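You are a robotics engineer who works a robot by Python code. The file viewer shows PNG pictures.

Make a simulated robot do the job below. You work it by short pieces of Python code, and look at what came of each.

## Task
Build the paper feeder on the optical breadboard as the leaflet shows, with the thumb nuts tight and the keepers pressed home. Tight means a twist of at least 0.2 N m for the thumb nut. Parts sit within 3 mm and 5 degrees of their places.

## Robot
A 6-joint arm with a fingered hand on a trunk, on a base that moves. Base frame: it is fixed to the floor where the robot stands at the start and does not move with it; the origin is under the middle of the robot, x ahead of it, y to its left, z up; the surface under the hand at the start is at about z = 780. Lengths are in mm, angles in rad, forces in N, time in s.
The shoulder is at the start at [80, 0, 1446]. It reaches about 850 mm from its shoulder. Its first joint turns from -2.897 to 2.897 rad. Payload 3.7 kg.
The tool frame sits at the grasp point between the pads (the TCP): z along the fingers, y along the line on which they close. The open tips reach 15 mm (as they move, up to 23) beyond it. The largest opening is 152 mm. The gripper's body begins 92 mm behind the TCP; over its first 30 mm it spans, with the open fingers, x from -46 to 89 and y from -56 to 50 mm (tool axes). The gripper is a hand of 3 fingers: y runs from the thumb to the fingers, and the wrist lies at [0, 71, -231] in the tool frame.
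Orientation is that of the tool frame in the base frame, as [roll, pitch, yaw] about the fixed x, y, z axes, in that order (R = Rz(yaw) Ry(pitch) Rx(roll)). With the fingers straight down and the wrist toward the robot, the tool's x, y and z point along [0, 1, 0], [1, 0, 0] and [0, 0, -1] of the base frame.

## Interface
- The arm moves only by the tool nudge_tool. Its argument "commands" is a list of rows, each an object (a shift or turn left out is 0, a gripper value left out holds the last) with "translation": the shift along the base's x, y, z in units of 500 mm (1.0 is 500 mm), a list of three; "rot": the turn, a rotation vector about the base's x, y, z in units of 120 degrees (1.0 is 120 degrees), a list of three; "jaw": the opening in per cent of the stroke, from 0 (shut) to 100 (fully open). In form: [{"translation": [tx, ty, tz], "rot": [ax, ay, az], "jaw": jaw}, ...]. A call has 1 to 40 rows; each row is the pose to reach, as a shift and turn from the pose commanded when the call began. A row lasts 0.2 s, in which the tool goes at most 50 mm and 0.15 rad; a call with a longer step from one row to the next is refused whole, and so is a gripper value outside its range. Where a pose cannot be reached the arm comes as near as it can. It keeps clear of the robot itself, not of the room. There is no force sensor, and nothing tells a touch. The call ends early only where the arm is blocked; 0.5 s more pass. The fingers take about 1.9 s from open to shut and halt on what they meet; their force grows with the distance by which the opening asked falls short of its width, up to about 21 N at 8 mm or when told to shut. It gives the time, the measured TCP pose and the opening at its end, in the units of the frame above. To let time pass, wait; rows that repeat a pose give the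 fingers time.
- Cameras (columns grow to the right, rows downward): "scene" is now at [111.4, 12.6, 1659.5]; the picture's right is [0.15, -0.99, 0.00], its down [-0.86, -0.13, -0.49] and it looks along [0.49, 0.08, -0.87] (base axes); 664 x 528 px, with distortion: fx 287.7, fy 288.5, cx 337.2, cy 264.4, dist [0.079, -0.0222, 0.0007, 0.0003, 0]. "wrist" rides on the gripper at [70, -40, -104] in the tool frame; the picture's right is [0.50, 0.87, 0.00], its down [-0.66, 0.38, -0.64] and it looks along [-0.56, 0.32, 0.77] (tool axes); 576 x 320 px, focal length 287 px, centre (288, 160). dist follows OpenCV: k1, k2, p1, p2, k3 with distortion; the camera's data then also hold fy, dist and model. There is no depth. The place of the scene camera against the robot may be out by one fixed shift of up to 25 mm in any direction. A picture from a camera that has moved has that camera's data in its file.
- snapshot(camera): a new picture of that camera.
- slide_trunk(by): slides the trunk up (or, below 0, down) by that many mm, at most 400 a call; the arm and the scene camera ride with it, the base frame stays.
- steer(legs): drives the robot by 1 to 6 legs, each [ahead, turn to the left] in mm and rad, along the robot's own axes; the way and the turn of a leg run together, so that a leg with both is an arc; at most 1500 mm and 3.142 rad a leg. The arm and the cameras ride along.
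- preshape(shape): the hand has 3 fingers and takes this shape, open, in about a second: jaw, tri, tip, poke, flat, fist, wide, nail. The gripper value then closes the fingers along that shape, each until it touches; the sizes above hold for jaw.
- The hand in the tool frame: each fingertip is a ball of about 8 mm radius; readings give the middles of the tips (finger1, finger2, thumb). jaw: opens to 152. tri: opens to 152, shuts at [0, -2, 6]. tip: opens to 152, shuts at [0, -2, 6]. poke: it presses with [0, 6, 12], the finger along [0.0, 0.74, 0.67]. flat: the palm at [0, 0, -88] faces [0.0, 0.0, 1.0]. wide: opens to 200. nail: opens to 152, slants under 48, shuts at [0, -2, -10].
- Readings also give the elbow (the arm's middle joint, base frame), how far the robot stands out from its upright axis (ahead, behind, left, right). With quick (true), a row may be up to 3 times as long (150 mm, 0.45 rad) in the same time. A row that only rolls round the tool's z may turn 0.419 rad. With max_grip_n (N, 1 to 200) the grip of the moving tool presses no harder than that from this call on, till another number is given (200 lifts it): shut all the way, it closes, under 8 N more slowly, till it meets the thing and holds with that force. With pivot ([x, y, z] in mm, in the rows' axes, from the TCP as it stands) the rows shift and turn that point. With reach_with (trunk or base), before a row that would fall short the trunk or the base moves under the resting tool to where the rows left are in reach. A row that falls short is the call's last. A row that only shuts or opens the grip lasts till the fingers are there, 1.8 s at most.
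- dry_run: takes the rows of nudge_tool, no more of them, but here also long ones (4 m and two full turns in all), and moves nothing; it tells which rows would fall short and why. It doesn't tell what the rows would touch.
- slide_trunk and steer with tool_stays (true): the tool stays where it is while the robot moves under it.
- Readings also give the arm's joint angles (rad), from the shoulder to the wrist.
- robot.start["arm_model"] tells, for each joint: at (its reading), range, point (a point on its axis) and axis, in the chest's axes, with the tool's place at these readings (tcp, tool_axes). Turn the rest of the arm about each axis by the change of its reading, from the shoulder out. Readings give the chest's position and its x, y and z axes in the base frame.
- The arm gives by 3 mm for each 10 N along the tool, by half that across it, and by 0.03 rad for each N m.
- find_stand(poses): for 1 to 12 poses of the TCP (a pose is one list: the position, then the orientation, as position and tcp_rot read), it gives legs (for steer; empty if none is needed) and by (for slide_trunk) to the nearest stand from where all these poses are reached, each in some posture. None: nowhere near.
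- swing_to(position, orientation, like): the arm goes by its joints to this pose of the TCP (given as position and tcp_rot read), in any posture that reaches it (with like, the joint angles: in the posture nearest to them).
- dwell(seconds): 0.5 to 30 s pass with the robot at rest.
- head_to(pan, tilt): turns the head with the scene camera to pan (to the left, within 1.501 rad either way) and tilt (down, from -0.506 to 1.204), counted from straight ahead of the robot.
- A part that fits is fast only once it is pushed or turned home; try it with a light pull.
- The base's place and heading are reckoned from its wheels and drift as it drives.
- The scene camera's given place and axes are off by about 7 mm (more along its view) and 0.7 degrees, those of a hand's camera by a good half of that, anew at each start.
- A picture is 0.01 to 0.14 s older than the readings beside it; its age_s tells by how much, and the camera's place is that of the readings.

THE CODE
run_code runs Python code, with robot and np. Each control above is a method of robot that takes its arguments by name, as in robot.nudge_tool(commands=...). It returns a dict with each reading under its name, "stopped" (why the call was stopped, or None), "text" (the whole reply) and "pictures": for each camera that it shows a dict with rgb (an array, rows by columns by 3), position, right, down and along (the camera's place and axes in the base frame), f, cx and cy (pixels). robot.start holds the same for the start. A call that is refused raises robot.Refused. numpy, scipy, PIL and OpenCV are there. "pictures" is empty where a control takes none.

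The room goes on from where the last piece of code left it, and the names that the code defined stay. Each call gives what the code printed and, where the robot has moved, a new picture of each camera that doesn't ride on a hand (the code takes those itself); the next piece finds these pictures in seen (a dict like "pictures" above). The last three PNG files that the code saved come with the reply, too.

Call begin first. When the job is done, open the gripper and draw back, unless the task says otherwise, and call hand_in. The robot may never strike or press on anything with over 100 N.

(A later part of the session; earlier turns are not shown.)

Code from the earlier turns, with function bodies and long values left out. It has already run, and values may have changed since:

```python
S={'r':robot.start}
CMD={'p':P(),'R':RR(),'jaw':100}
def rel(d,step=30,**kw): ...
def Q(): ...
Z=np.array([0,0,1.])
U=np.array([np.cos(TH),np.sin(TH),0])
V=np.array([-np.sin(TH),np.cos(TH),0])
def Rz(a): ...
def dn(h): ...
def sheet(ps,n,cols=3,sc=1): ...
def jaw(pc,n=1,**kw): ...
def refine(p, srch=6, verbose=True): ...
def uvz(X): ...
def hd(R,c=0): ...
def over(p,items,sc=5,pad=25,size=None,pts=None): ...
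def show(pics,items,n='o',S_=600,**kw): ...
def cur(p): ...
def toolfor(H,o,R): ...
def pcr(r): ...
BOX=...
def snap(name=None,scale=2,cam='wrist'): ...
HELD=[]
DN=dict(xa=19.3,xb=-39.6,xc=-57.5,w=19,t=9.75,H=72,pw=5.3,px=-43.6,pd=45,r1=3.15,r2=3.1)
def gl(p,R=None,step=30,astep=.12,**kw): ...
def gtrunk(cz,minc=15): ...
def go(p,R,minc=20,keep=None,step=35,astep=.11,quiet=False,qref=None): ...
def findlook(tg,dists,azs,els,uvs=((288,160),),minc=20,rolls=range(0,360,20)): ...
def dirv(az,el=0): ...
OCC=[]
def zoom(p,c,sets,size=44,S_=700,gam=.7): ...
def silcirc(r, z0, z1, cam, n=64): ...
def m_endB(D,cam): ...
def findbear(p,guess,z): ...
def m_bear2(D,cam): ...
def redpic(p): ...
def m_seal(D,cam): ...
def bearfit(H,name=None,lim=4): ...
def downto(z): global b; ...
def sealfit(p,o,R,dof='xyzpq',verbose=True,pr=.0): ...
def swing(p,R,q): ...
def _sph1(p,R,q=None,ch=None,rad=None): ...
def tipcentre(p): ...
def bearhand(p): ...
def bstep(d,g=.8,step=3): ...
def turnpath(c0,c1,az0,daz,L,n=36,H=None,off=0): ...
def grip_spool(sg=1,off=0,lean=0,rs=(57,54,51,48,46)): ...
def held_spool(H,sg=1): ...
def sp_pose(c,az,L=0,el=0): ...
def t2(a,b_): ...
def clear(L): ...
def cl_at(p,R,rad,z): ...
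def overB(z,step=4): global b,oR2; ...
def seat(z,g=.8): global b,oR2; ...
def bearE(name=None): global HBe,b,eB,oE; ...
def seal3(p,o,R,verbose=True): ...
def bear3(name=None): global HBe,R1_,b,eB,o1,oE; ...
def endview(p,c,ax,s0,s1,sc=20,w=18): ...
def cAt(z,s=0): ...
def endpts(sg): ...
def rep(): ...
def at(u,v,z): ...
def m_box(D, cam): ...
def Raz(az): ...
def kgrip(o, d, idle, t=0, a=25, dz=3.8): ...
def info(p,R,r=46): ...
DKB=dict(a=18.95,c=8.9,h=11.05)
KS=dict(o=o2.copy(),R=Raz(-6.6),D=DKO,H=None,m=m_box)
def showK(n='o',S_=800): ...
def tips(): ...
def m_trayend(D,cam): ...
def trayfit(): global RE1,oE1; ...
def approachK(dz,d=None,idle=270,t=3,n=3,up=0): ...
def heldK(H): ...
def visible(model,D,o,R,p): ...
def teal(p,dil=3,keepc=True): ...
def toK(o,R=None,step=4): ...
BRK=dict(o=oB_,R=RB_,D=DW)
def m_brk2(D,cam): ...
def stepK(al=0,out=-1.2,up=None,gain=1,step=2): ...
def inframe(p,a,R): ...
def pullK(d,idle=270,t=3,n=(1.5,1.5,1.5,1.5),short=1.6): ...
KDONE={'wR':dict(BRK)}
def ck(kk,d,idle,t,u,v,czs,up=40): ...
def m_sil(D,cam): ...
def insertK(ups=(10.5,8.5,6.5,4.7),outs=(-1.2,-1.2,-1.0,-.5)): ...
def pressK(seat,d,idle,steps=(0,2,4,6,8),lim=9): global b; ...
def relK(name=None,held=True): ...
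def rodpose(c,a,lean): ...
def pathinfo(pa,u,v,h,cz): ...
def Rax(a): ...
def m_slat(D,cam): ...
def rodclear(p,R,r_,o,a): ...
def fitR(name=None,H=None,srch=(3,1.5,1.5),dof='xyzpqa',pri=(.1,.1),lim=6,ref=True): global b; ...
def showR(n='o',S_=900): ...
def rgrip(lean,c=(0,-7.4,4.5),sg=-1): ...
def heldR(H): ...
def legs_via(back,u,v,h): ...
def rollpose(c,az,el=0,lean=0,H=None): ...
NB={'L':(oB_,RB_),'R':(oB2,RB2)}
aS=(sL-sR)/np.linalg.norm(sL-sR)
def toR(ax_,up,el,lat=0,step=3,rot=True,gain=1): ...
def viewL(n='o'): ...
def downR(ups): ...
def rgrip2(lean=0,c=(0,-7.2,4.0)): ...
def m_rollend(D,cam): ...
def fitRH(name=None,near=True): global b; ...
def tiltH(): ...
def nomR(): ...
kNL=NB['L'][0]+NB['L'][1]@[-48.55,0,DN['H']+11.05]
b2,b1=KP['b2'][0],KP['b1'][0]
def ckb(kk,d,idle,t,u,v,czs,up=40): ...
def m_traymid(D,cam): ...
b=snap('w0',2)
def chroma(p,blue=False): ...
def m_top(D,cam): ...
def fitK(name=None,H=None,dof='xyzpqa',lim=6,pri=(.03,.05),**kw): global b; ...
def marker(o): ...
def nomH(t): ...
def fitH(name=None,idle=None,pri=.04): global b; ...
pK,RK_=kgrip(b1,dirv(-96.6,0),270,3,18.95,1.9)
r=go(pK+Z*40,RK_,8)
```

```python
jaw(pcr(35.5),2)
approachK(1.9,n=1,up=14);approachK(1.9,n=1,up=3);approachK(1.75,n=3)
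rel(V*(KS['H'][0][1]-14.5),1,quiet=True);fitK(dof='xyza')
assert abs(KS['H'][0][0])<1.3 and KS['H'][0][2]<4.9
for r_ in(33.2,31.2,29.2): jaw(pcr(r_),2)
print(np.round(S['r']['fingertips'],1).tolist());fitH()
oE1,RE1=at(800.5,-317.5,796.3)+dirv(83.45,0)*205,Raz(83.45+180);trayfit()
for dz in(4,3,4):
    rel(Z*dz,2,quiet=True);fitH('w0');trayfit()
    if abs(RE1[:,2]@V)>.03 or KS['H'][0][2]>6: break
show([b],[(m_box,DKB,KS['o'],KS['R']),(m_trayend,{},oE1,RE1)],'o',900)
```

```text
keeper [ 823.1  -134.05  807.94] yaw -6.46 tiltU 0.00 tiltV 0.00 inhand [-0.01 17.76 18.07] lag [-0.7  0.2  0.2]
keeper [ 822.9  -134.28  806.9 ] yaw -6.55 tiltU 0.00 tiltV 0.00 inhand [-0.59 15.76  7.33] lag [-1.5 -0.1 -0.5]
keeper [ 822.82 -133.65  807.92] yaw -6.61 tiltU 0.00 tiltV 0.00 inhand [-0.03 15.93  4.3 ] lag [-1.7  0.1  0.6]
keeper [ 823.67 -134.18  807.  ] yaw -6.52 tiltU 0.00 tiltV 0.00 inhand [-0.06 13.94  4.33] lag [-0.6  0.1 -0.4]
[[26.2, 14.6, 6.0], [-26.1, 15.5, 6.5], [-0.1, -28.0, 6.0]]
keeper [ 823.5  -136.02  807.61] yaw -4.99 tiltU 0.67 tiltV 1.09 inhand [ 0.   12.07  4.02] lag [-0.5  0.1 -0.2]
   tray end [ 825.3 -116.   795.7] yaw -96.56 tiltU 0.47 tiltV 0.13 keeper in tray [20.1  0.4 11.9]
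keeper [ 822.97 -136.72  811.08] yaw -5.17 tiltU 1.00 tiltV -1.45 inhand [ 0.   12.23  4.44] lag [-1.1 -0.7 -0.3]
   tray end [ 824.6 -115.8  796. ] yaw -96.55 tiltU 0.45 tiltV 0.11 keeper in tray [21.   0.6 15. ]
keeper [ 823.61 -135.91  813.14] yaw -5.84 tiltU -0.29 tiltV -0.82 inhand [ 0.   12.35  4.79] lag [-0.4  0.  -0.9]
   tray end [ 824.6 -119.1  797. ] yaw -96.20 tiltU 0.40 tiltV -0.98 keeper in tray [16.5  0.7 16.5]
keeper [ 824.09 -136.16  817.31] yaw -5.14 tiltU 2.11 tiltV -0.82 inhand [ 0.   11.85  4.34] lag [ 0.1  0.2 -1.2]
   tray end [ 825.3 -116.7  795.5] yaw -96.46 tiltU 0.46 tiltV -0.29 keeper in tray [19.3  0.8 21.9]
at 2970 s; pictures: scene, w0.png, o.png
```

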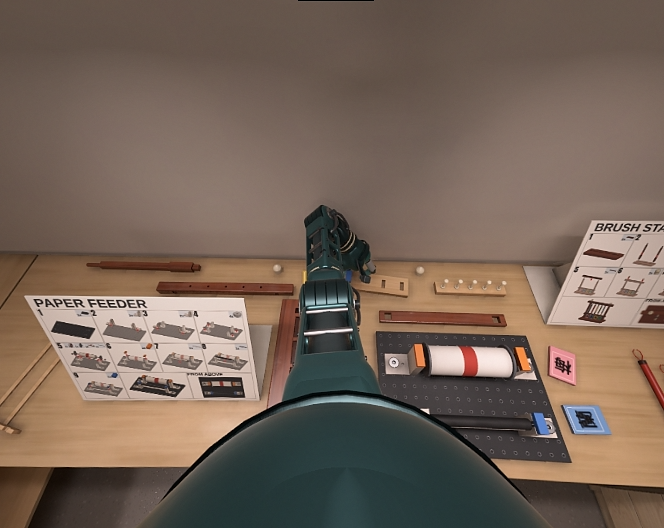

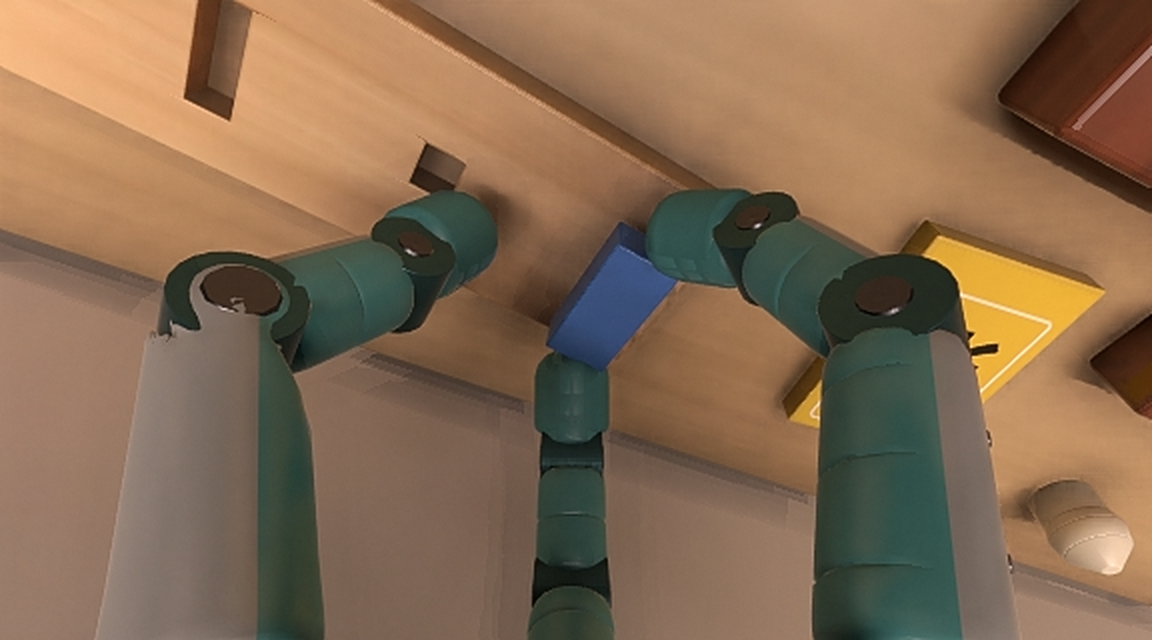

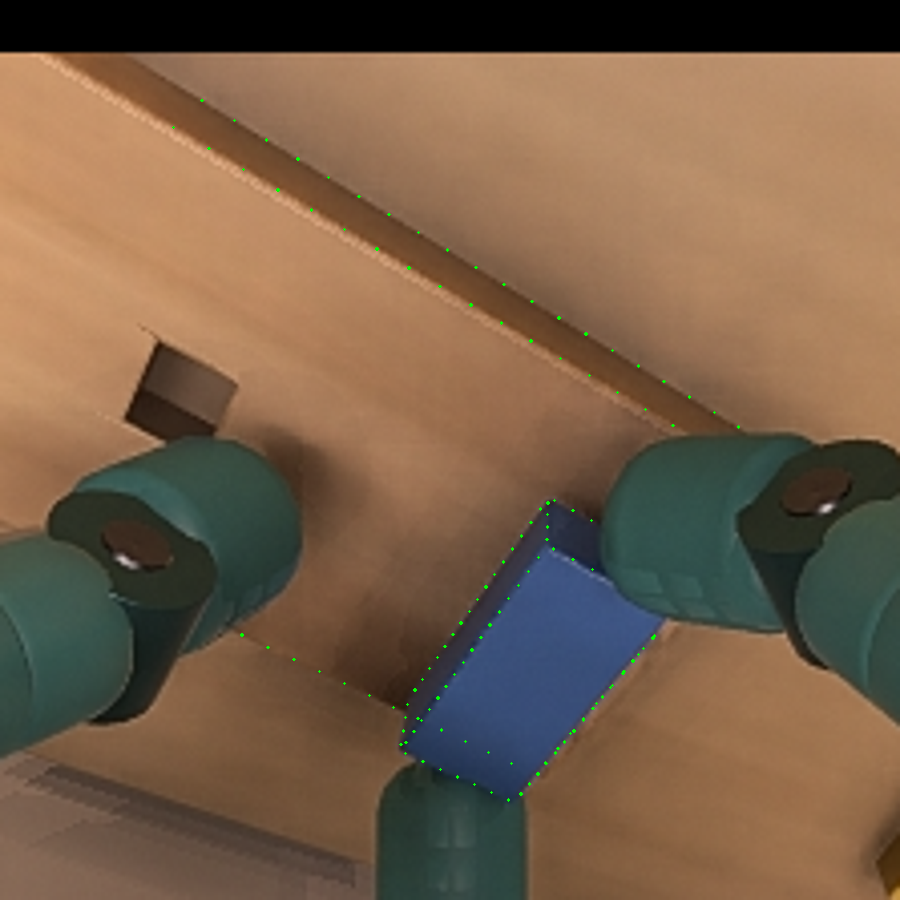

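```python
rel(Z*20,5,quiet=True);fitH();y1=hd(KS['R'])-hd(cur(b)[1],1)+90
heldK(KS['H']);rel(Z*25-U*45,8,quiet=True);fitH();y2=hd(KS['R'])-hd(cur(b)[1],1)+90;print('yaw in hand',y1,y2)
dyh=float(np.clip((y1+y2)/2,0,1.6));KS['Rn']=nomH(3)@Rz(np.radians(dyh))
assert gtrunk(1478);fitH()
BRK.update(o=NB['L'][0],R=NB['L'][1],D=DN,fix=False)
RKn=Raz(hd(NB['L'][1])-90+.3)
pT,RT_=toolfor((KS['H'][0],KS['Rn']),np.r_[kNL[:2],945],RKn)
assert gl(pT,RT_,15,.06,minc=8);fitH()
toK(kNL+Z*28-aS*1.2,None,8);relK('w0');print(uvz(BRK['seat']),uvz(kNL),Q().round(2))
OCC[:]=[(KS['o'],KS['R'],m_box(DKB,None)[1])];im=over(b,[(m_brk2,DN,BRK['on'],BRK['Rn'])],900);OCC.clear();sheet([im,over(b,[(m_box,DKB,KS['o'],KS['R'])],900)],'o',2)
```

```text
keeper [ 823.6  -135.39  838.48] yaw -5.30 tiltU -0.50 tiltV 0.06 inhand [ 0.   12.14  4.55] lag [-0.4  0.7  0.2]
keeper [ 777.63 -135.77  862.39] yaw -6.36 tiltU -1.03 tiltV 0.09 inhand [ 0.   12.42  5.33] lag [-1.4  0.1 -0.1]
yaw in hand 1.2830113494949273 0.22581581155473884
t2975 uvz [ 776.6 -146.9  978.3] h 83.4 w 42.5 m 0.14 cz 1478  
keeper [ 777.95 -135.13  972.96] yaw -5.78 tiltU 0.75 tiltV -0.20 inhand [ 0.   12.16  4.67] lag [0. 0. 0.]
t2981 uvz [ 447. -314.  953.] h 89.6 w 41.5 m 0.34 cz 1478  
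keeper [ 448.67 -301.24  946.85] yaw 0.76 tiltU 0.19 tiltV -1.72 inhand [ 0.   11.78  4.69] lag [1.1 0.8 1.8]
keeper [ 446.76 -302.9   908.17] yaw 0.72 tiltU 0.28 tiltV -1.47 inhand [ 0.   11.76  4.29] lag [0.3 0.7 1.4]
     vs seat: along -1.07 out -1.41 up 28.01 dyaw -0.21
[ 447.801 -301.475  880.154] [ 447.598 -301.651  880.154] [ 0.79 -0.41  0.    2.08 -0.56 -1.16 -2.25]
at 2982 s; pictures: scene, w0.png, o.png
```

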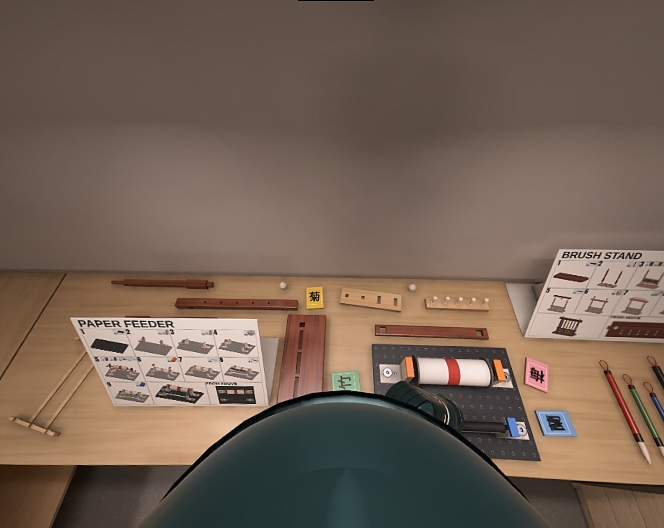

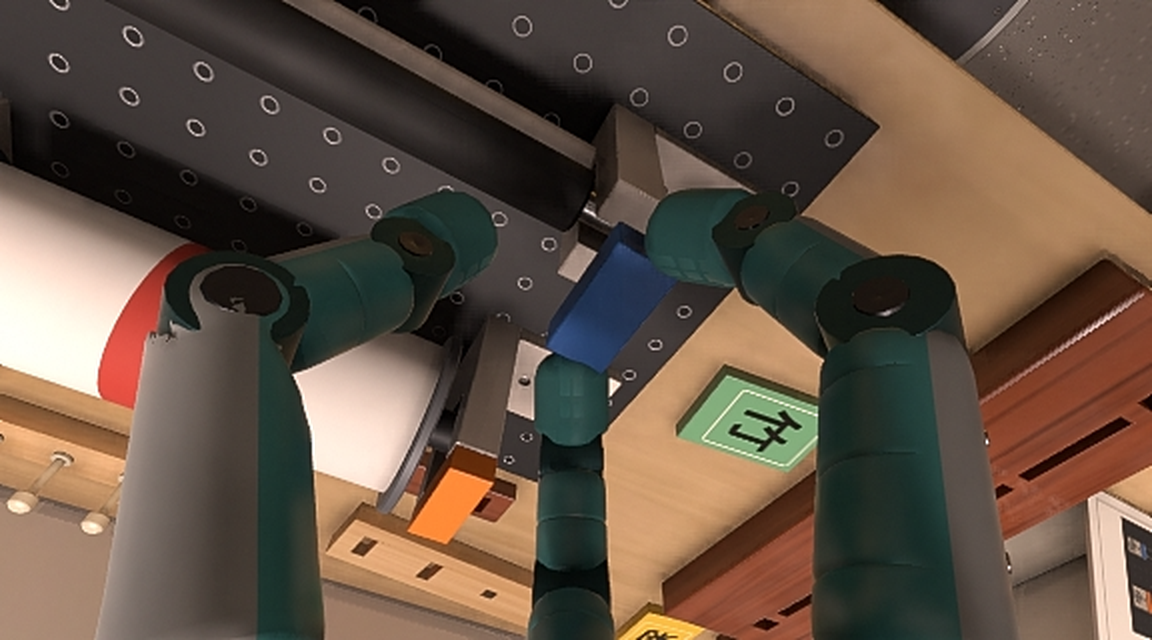

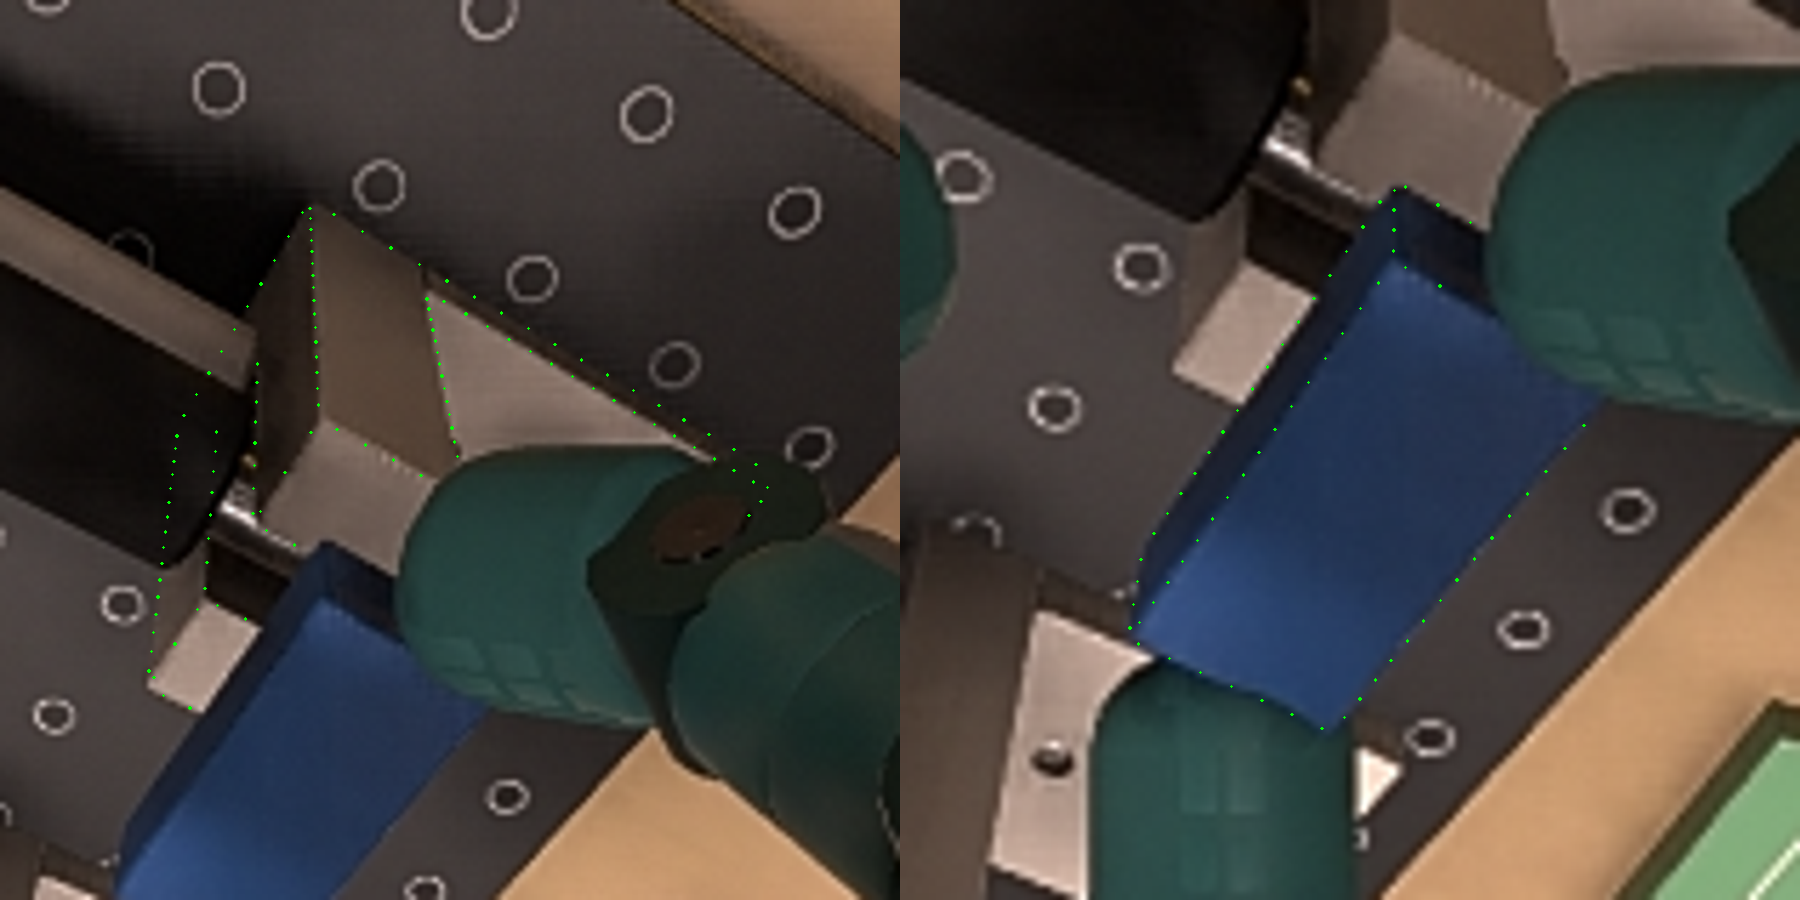

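```python
BRK['o'],BRK['R']=BRK['on'],BRK['Rn']
stepK(up=12,out=-1.6,step=4);relK()
for k in range(3):
    if abs(BRK['e'][0])<.35 and abs(BRK['e'][1]+1.6)<.6: break
    stepK(out=-1.6,gain=.7);relK()
ok=insertK(ups=(10,8,6.2,4.5),outs=(-1.6,-1.6,-1.3,-.7))
sheet([zoom(b,BRK['seat']-Z*5,[],120,1000,.6)],'o',1)
```

```text
keeper [ 447.54 -302.42  889.94] yaw -0.84 tiltU 0.09 tiltV -1.66 inhand [ 0.  12.3  5.9] lag [0.  0.9 0.8]
     vs seat: along -0.25 out -0.86 up 9.78 dyaw -1.69
keeper [ 447.32 -303.36  891.  ] yaw -0.56 tiltU 0.09 tiltV -1.57 inhand [ 0.   12.26  5.76] lag [-0.4  0.5  1.8]
     vs seat: along -0.44 out -1.71 up 10.84 dyaw -1.26
keeper [ 447.44 -303.83  892.19] yaw 0.38 tiltU 0.26 tiltV -1.64 inhand [ 0.   11.83  4.72] lag [-0.6  0.4  1.9]
     vs seat: along -0.40 out -2.30 up 12.03 dyaw -0.44
keeper [ 448.49 -303.1   891.97] yaw 1.37 tiltU 0.31 tiltV -1.50 inhand [ 0.   11.54  3.87] lag [0.2 0.8 0.8]
     vs seat: along 0.65 out -1.52 up 11.82 dyaw 0.58
keeper [ 448.49 -302.81  889.44] yaw 0.16 tiltU 0.19 tiltV -1.87 inhand [ 0.   11.96  5.26] lag [0.6 0.9 1.5]
     vs seat: along 0.66 out -1.33 up 9.29 dyaw -0.77
keeper [ 447.56 -303.01  887.97] yaw 0.37 tiltU 0.25 tiltV -1.32 inhand [ 0.   11.82  4.75] lag [0.2 1.  0.8]
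     vs seat: along -0.29 out -1.50 up 7.81 dyaw -0.50
keeper [ 448.19 -303.11  887.3 ] yaw 0.47 tiltU 0.32 tiltV -1.37 inhand [ 0.   11.82  4.12] lag [0.6 0.7 1.1]
     vs seat: along 0.28 out -1.67 up 7.14 dyaw -0.53
keeper [ 448.11 -302.    883.69] yaw 0.41 tiltU 0.28 tiltV -2.05 inhand [ 0.   11.8   5.28] lag [0.7 1.2 1.3]
     vs seat: along 0.20 out -0.62 up 3.53 dyaw -0.66
at 2989 s; pictures: scene, o.png
```

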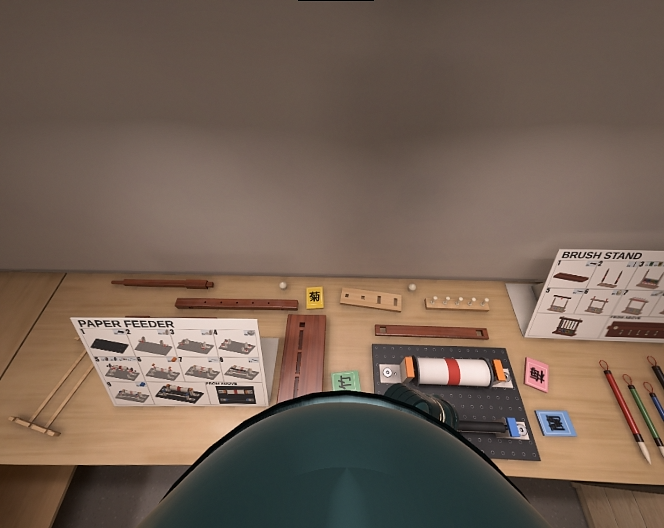

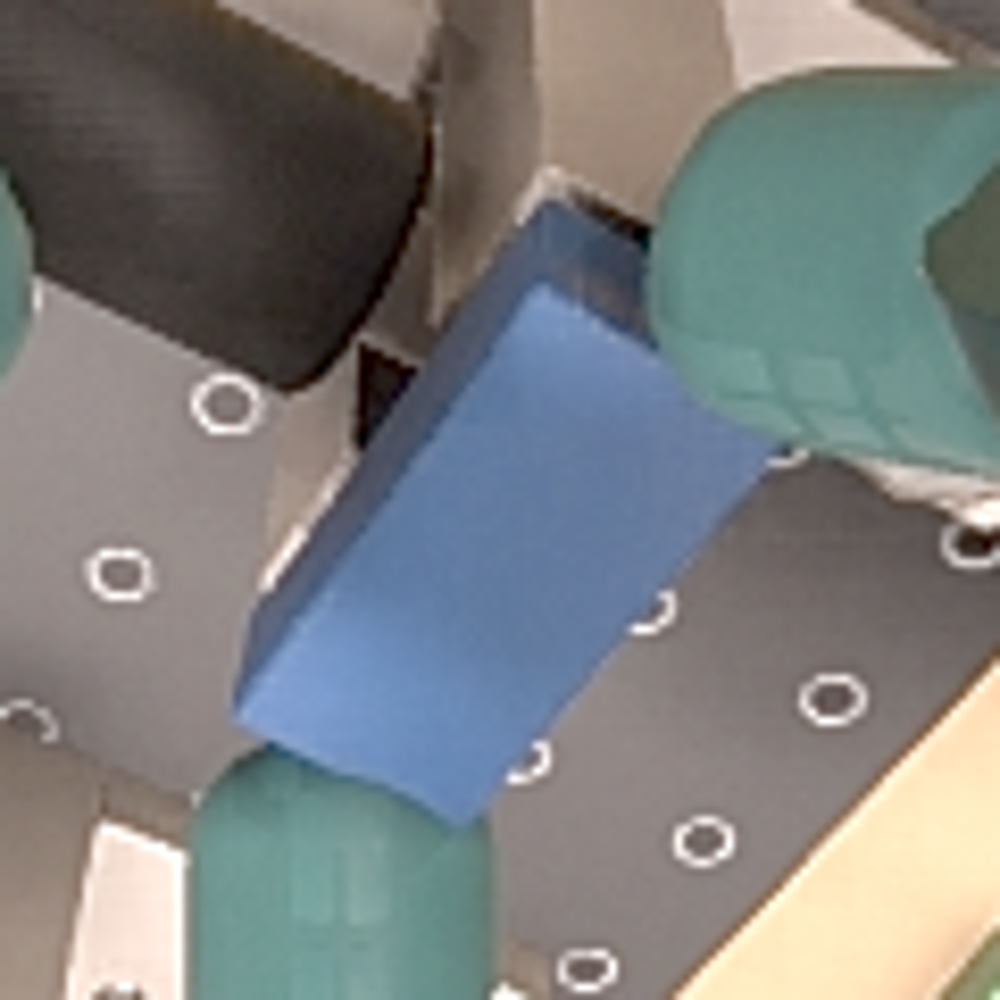

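```python
rel(-Z*2+aS*.4,1,quiet=True);relK()
rel(-Z*1.6,1,quiet=True);relK()
rel(-Z*1.2,1,quiet=True);relK()
for r_ in(32,35,39): jaw(pcr(r_),2)
HELD.clear();KS['Rn']=None
rel(Z*20,5,quiet=True);relK('w0',held=False);showK('o',900)
```

```text
keeper [ 447.98 -302.24  882.1 ] yaw 0.38 tiltU 0.24 tiltV -1.88 inhand [ 0.   11.81  4.73] lag [0.6 0.5 1.2]
     vs seat: along 0.15 out -0.80 up 1.94 dyaw -0.50
keeper [ 448.12 -301.51  881.28] yaw 0.46 tiltU 0.27 tiltV -1.32 inhand [ 0.   11.79  4.62] lag [0.7 1.3 1.9]
     vs seat: along 0.27 out -0.09 up 1.12 dyaw -0.51
keeper [ 448.   -302.11  880.76] yaw 0.47 tiltU 0.35 tiltV 0.91 inhand [ 0.   11.87  4.1 ] lag [0.6 0.6 2. ]
     vs seat: along 0.14 out -0.57 up 0.60 dyaw -0.28
keeper [ 448.51 -301.01  880.14] yaw 0.75 tiltU 0.27 tiltV 0.94 inhand [-0.28 14.23 24.53] lag [0.9 0.3 1.9]
     vs seat: along 0.46 out 0.30 up -0.02 dyaw -0.30
at 2995 s; pictures: scene, w0.png, o.png
```

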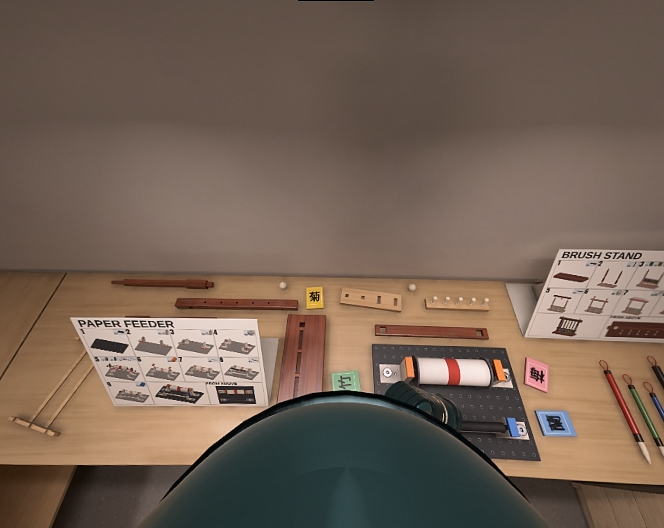

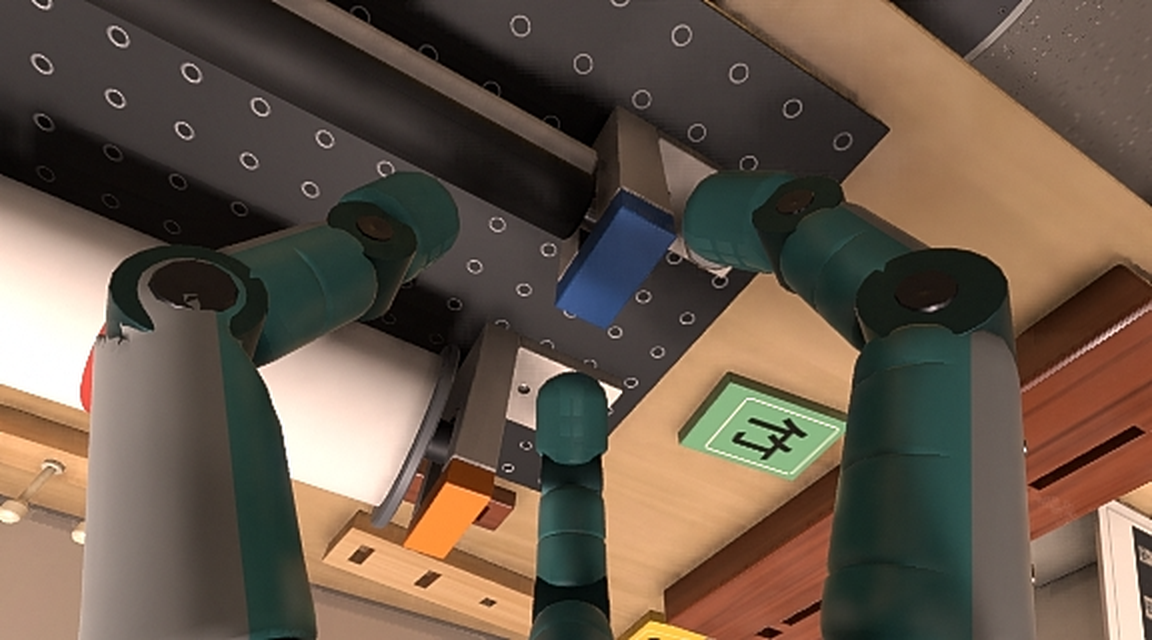

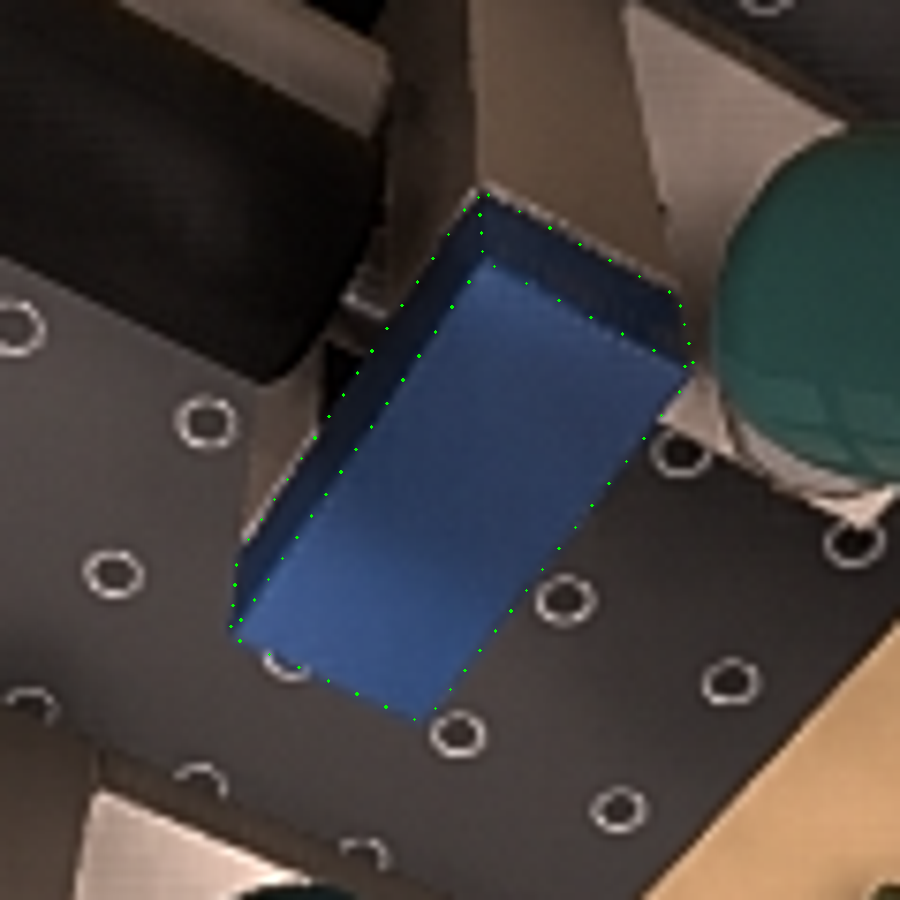

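```python
rel(Z*8,5,quiet=True)
pressK(BRK['seat'],-aS,270,steps=(0,2,4,6,8,9.5))
BRK['fix']=True
pullK(-aS,270,5,n=(1.5,1.5,1.5),short=2.4);snap('w1',2);showK()
```

```text
start [0.4 0.4 2.3]
0 tcp [ 0.3 -0.4  0.6] lag 0.6 [[6.0, 3.0, 5.0], [-5.0, 3.0, 8.0], [1.0, -5.0, 7.0]]
2 tcp [ 0.2 -0.4  0.6] lag 2.6 [[6.0, 3.0, 5.0], [-5.0, 3.0, 8.0], [1.0, -5.0, 7.0]]
4 tcp [ 0.3 -0.4  0.4] lag 4.4 [[6.0, 3.0, 5.0], [-5.0, 3.0, 8.0], [1.0, -5.0, 7.0]]
6 tcp [ 0.3 -0.3  0.4] lag 6.4 [[6.0, 3.0, 5.0], [-5.0, 3.0, 8.0], [1.0, -5.0, 7.0]]
8 tcp [ 0.3 -0.3  0.3] lag 8.3 [[6.0, 3.0, 5.0], [-5.0, 3.0, 8.0], [1.0, -5.0, 7.0]]
9.5 tcp [ 0.3 -0.3  0.2] lag 9.7 [[6.0, 3.0, 5.0], [-5.0, 3.0, 8.0], [1.0, -5.0, 7.0]]
keeper [ 448.19 -301.04  880.51] yaw 0.93 tiltU 0.53 tiltV 0.98 inhand [ 0.52 16.22 23.2 ] lag [0.7 1.  1.5]
     vs seat: along 0.40 out 0.43 up 0.35 dyaw 0.00
keeper [ 448.12 -301.13  880.73] yaw 0.90 tiltU 0.69 tiltV 1.00 inhand [-0.47 15.93  2.69] lag [0.6 0.7 1.7]
     vs seat: along 0.33 out 0.34 up 0.58 dyaw -0.03
keeper [ 447.7  -301.32  881.26] yaw 0.83 tiltU 0.59 tiltV 0.77 inhand [ 0.   15.87  2.89] lag [0.7 0.6 2.5]
     vs seat: along -0.10 out 0.16 up 1.11 dyaw -0.10
keeper [ 447.8  -301.26  880.96] yaw 0.77 tiltU 0.35 tiltV 0.95 inhand [ 0.   15.87  3.51] lag [0.8 0.7 1.3]
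     vs seat: along 0.01 out 0.22 up 0.81 dyaw -0.16
keeper [ 447.5  -301.42  881.52] yaw 1.10 tiltU 1.14 tiltV 1.05 inhand [ 0.   15.59  3.55] lag [0.5 0.8 0.3]
     vs seat: along -0.30 out 0.06 up 1.36 dyaw 0.17
keeper [ 447.72 -301.19  880.91] yaw 0.72 tiltU 0.17 tiltV 1.11 inhand [ 0.   16.23  6.25] lag [0.7 0.6 1. ]
     vs seat: along -0.08 out 0.29 up 0.75 dyaw -0.21
at 3016 s; pictures: scene, w0.png, w1.png, o.png
```

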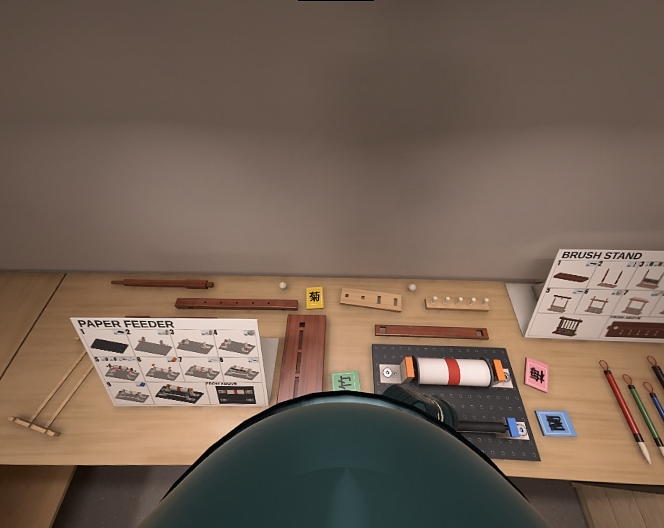

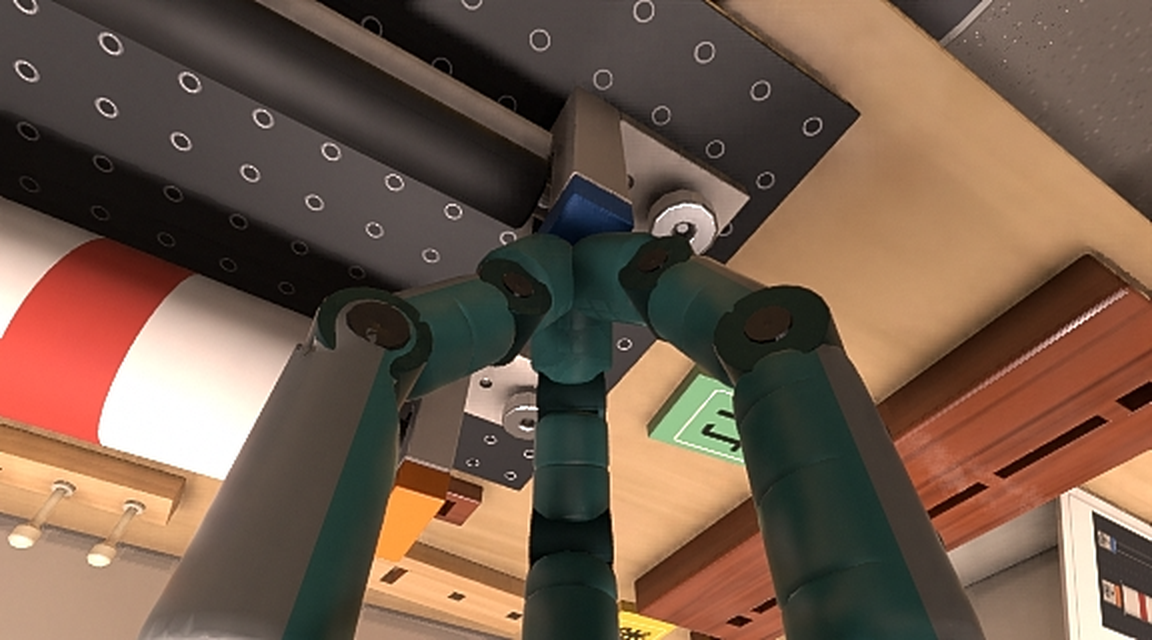

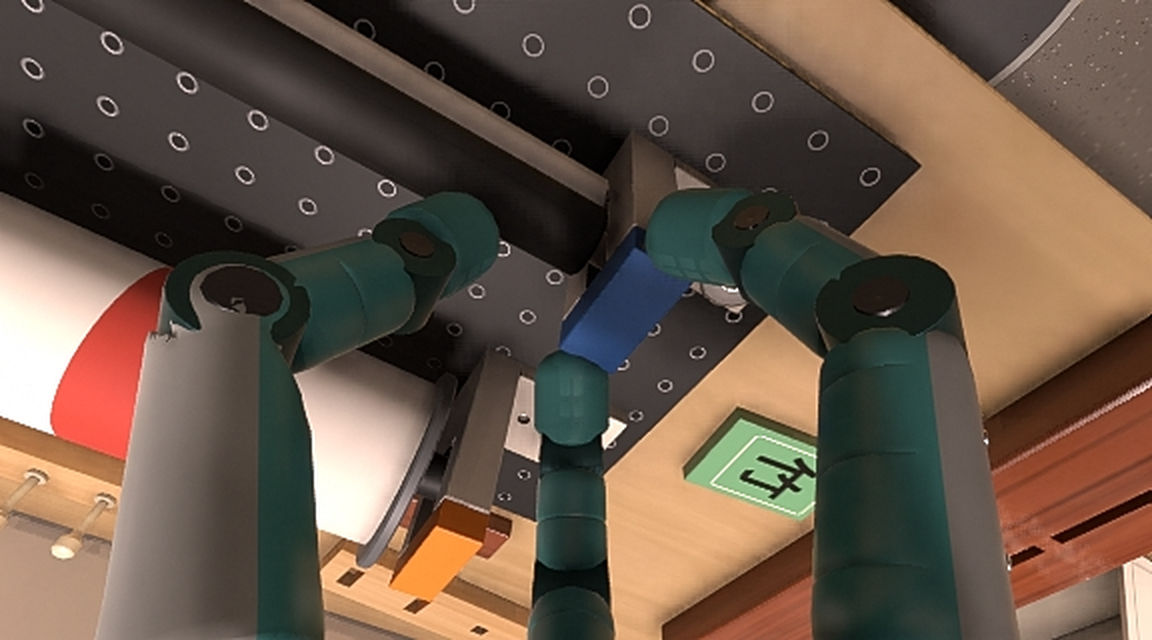

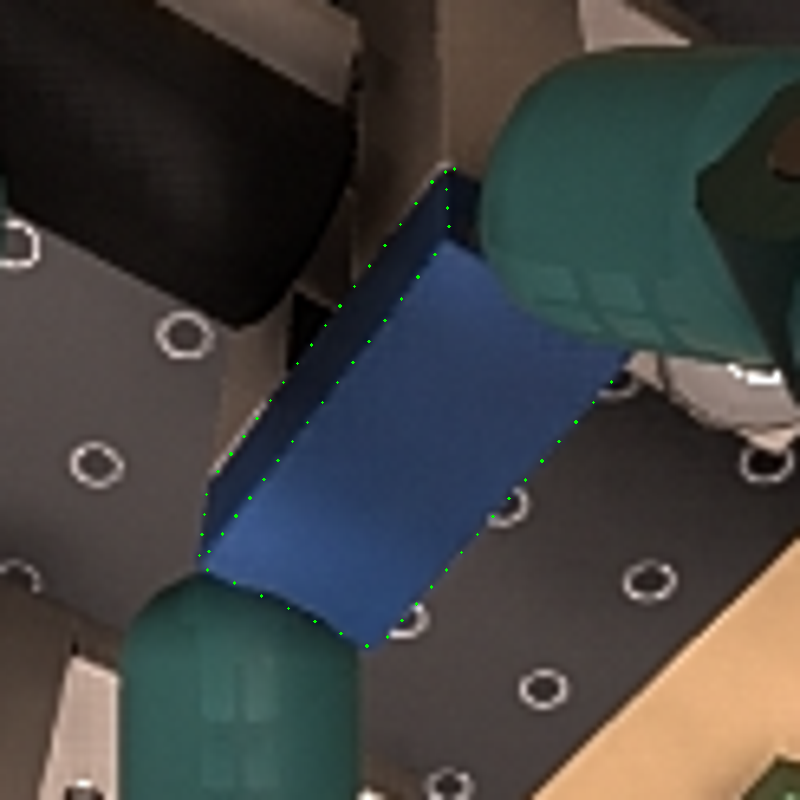

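```python
for r_ in(32,38): jaw(pcr(r_),2)
rel(Z*70,10,quiet=True);BOX['nL']=(428,467,-313,-291,882);KDONE['nL']=dict(BRK)
jaw(100,2)
FV=[]
r=findlook(at(510,-415,840),[300,330,270,360],[0,90,180,270,45,135,225,315],[85,75,65],uvs=((288,110),),minc=30,rolls=range(0,360,15))
if r: FV.append(refine(snap('f0',2)))
r=findlook(at(449,-415,850),[260,300,230],[180,170,190,160,200],[15,25,35],uvs=((288,120),),minc=30,rolls=range(0,360,15))
if r: FV.append(refine(snap('f1',2)))
```

```text
t3022 uvz [ 458.7 -407.5  995.3] h 86.9 w 151.7 m 0.38 cz 1478  
(300, 180, 65, 150, (288, 110), 71)
rings 43 corr [-0.33  1.83  0.05] [0.4 0.2 0.8]
t3024 uvz [ 366.  -381.8  933. ] h 51.5 w 151.7 m 0.45 cz 1478  
(260, 160, 35, 165, (288, 120), 78)
rings 37 corr [-0.2   1.33  1.73] [ 2.2  0.8 -1.5]
at 3024 s; pictures: scene, f0.png, f1.png
```

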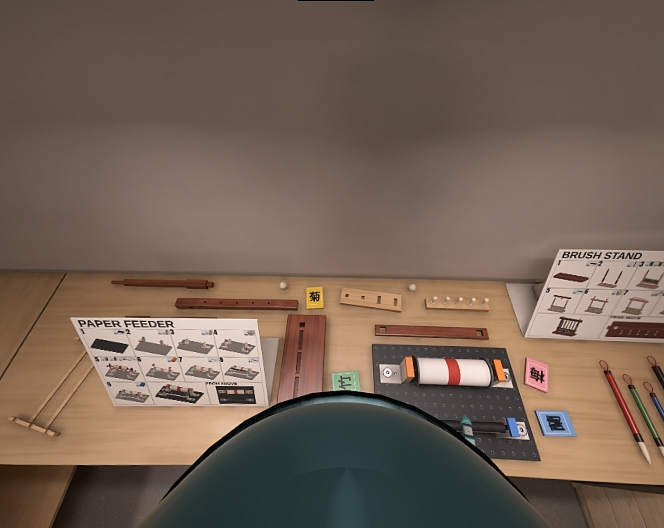

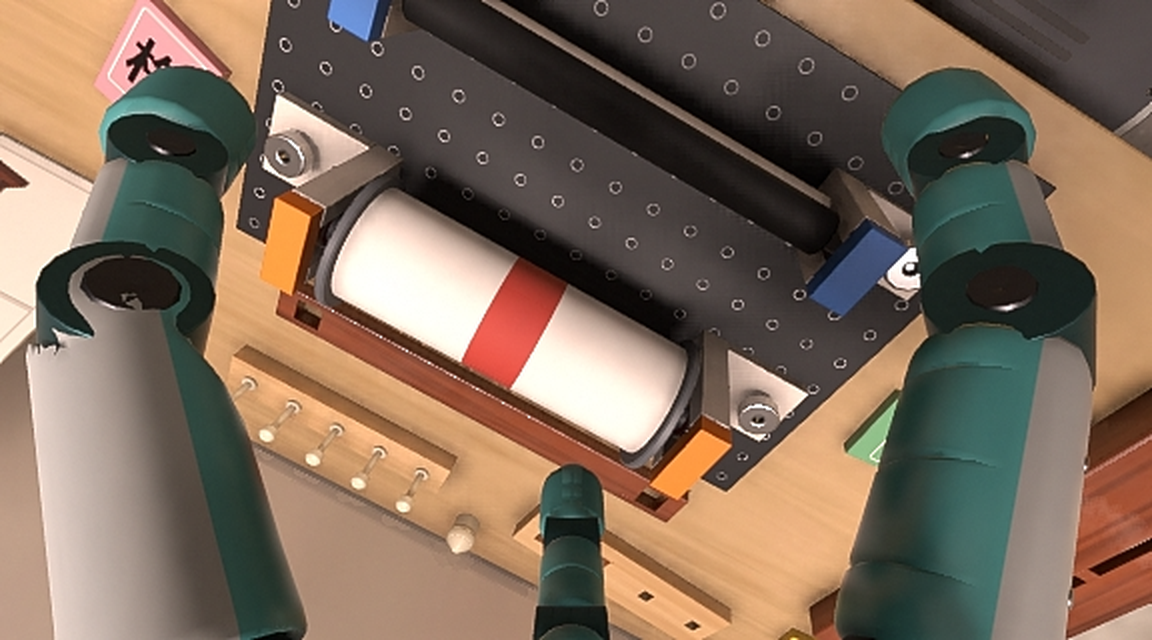

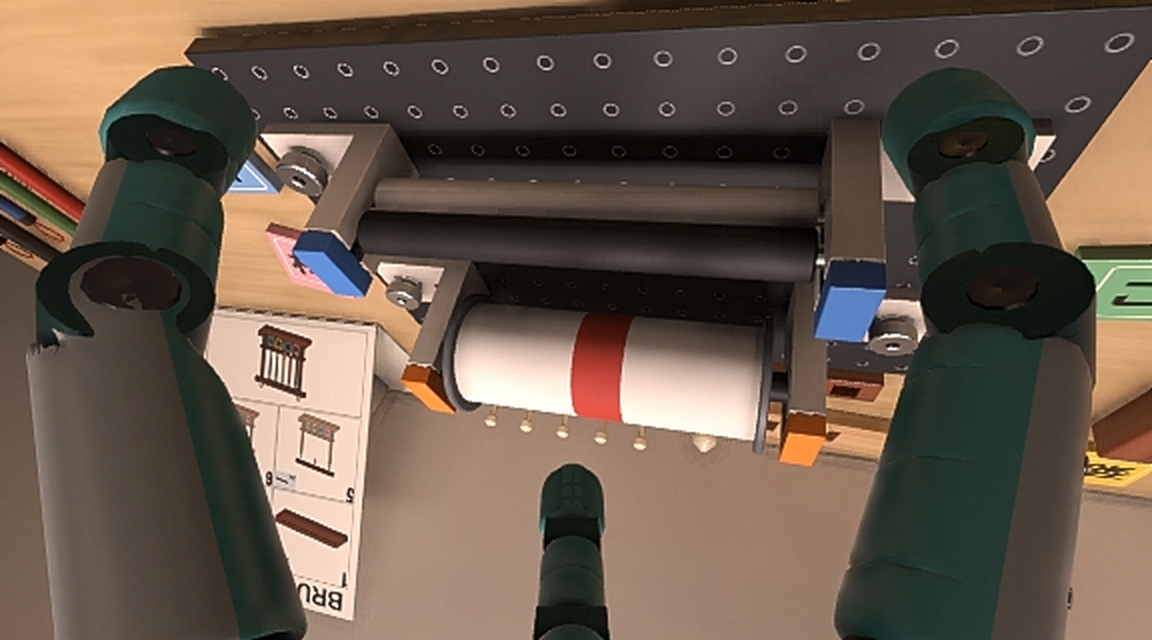

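```python
import inspect
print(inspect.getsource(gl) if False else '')
print(CMD['p'])
r=gl(CMD['p']+Z*70,None,20,minc=20)
print(CMD['p'])
s=robot.snapshot(camera='scene')
print(s['text'][:1200])
from PIL import Image
Image.fromarray(s['pictures']['scene']['rgb']).resize((1328,1056),Image.LANCZOS).save('final_scene.png')
w=robot.snapshot(camera='wrist')
Image.fromarray(w['pictures']['wrist']['rgb']).resize((1152,640),Image.LANCZOS).save('final_wrist.png')
```

```text
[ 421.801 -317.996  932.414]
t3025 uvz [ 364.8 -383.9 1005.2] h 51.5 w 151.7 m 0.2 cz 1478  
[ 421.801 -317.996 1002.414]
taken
at 3025 s; pictures: scene, final_scene.png, final_wrist.png
```

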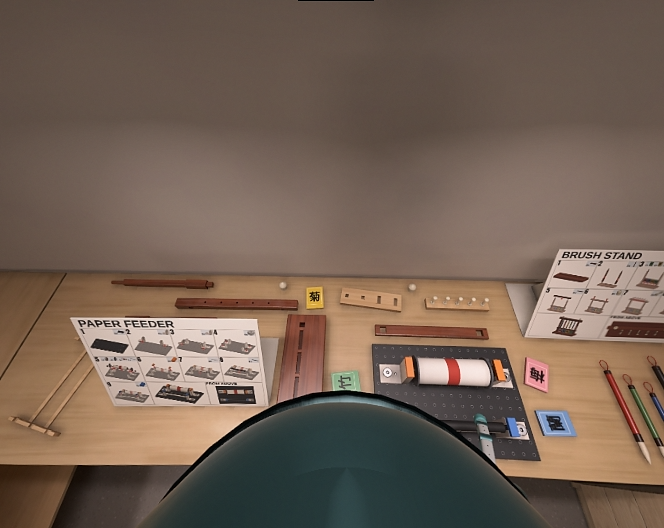

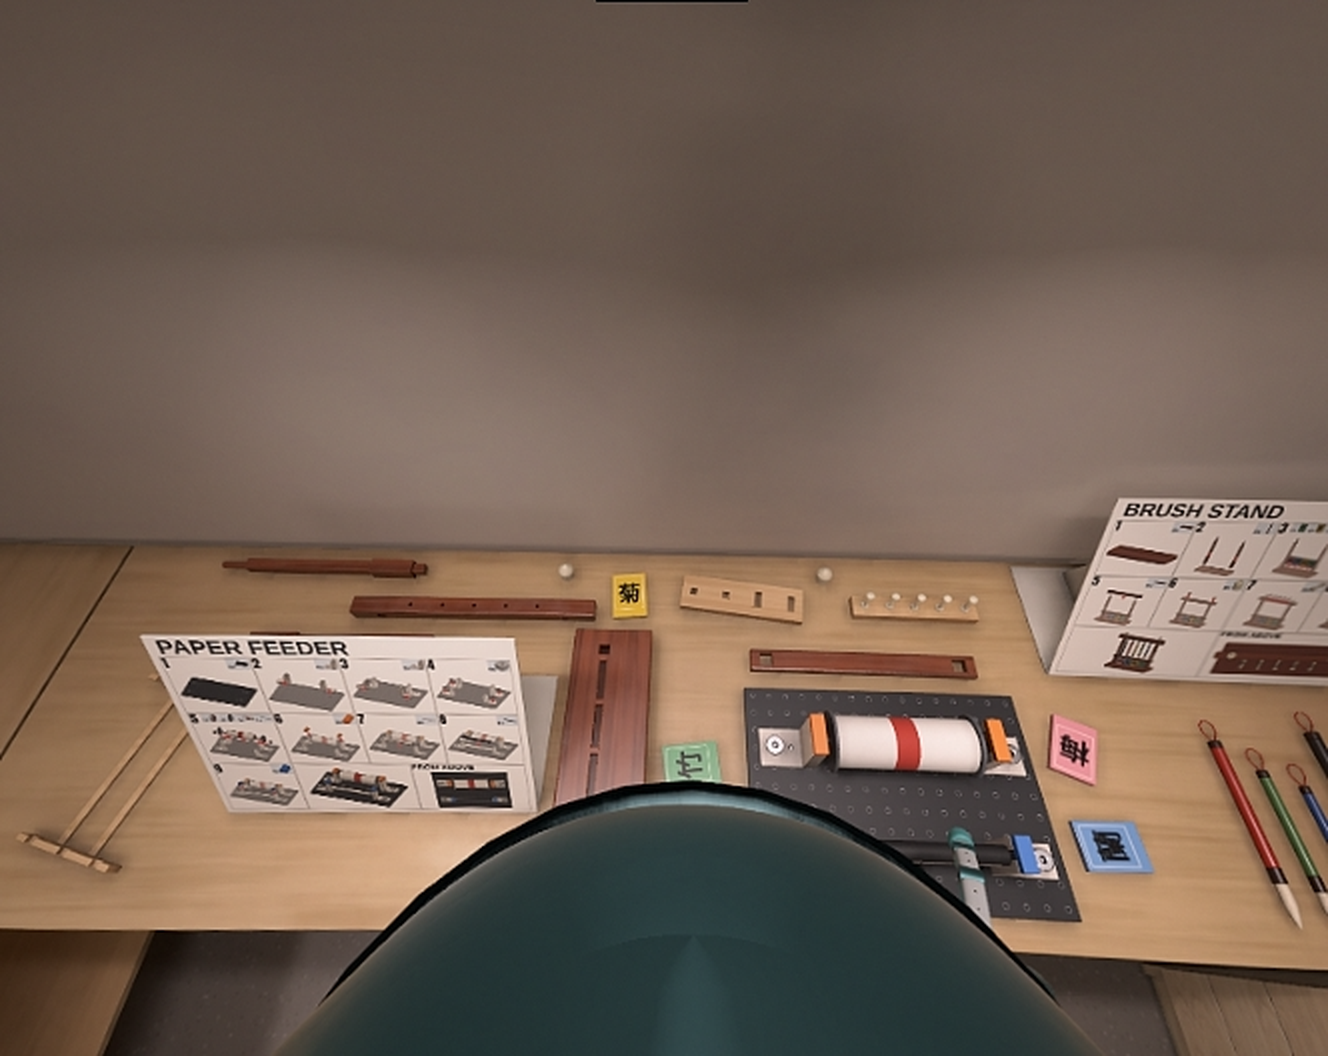

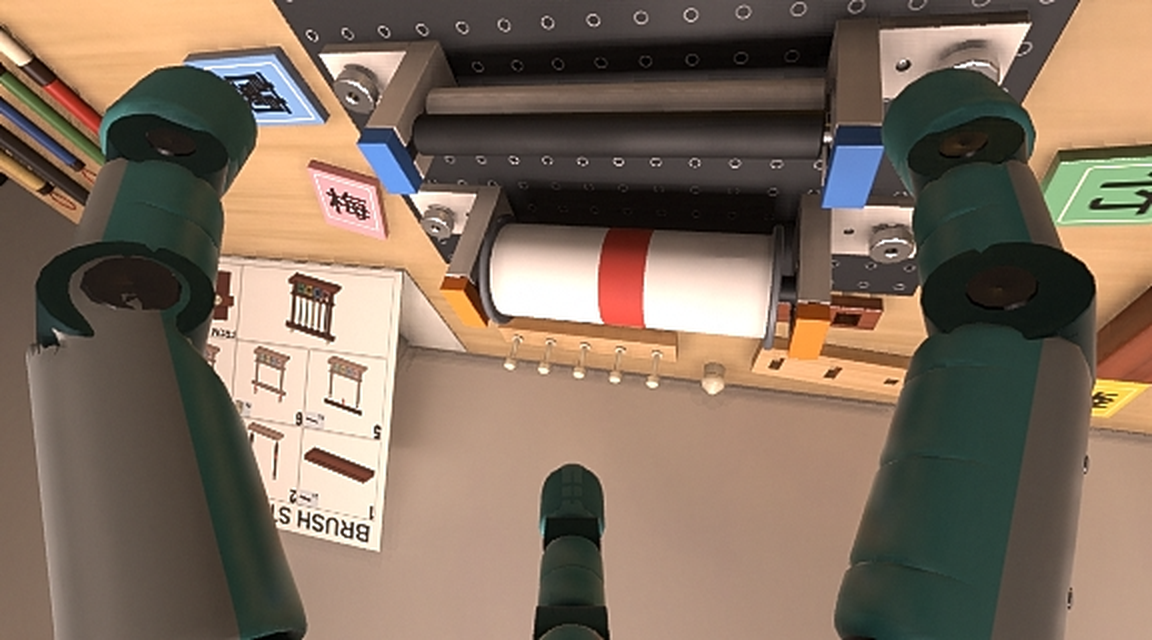

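Request:
hand_in()

```text
Handed in.
```

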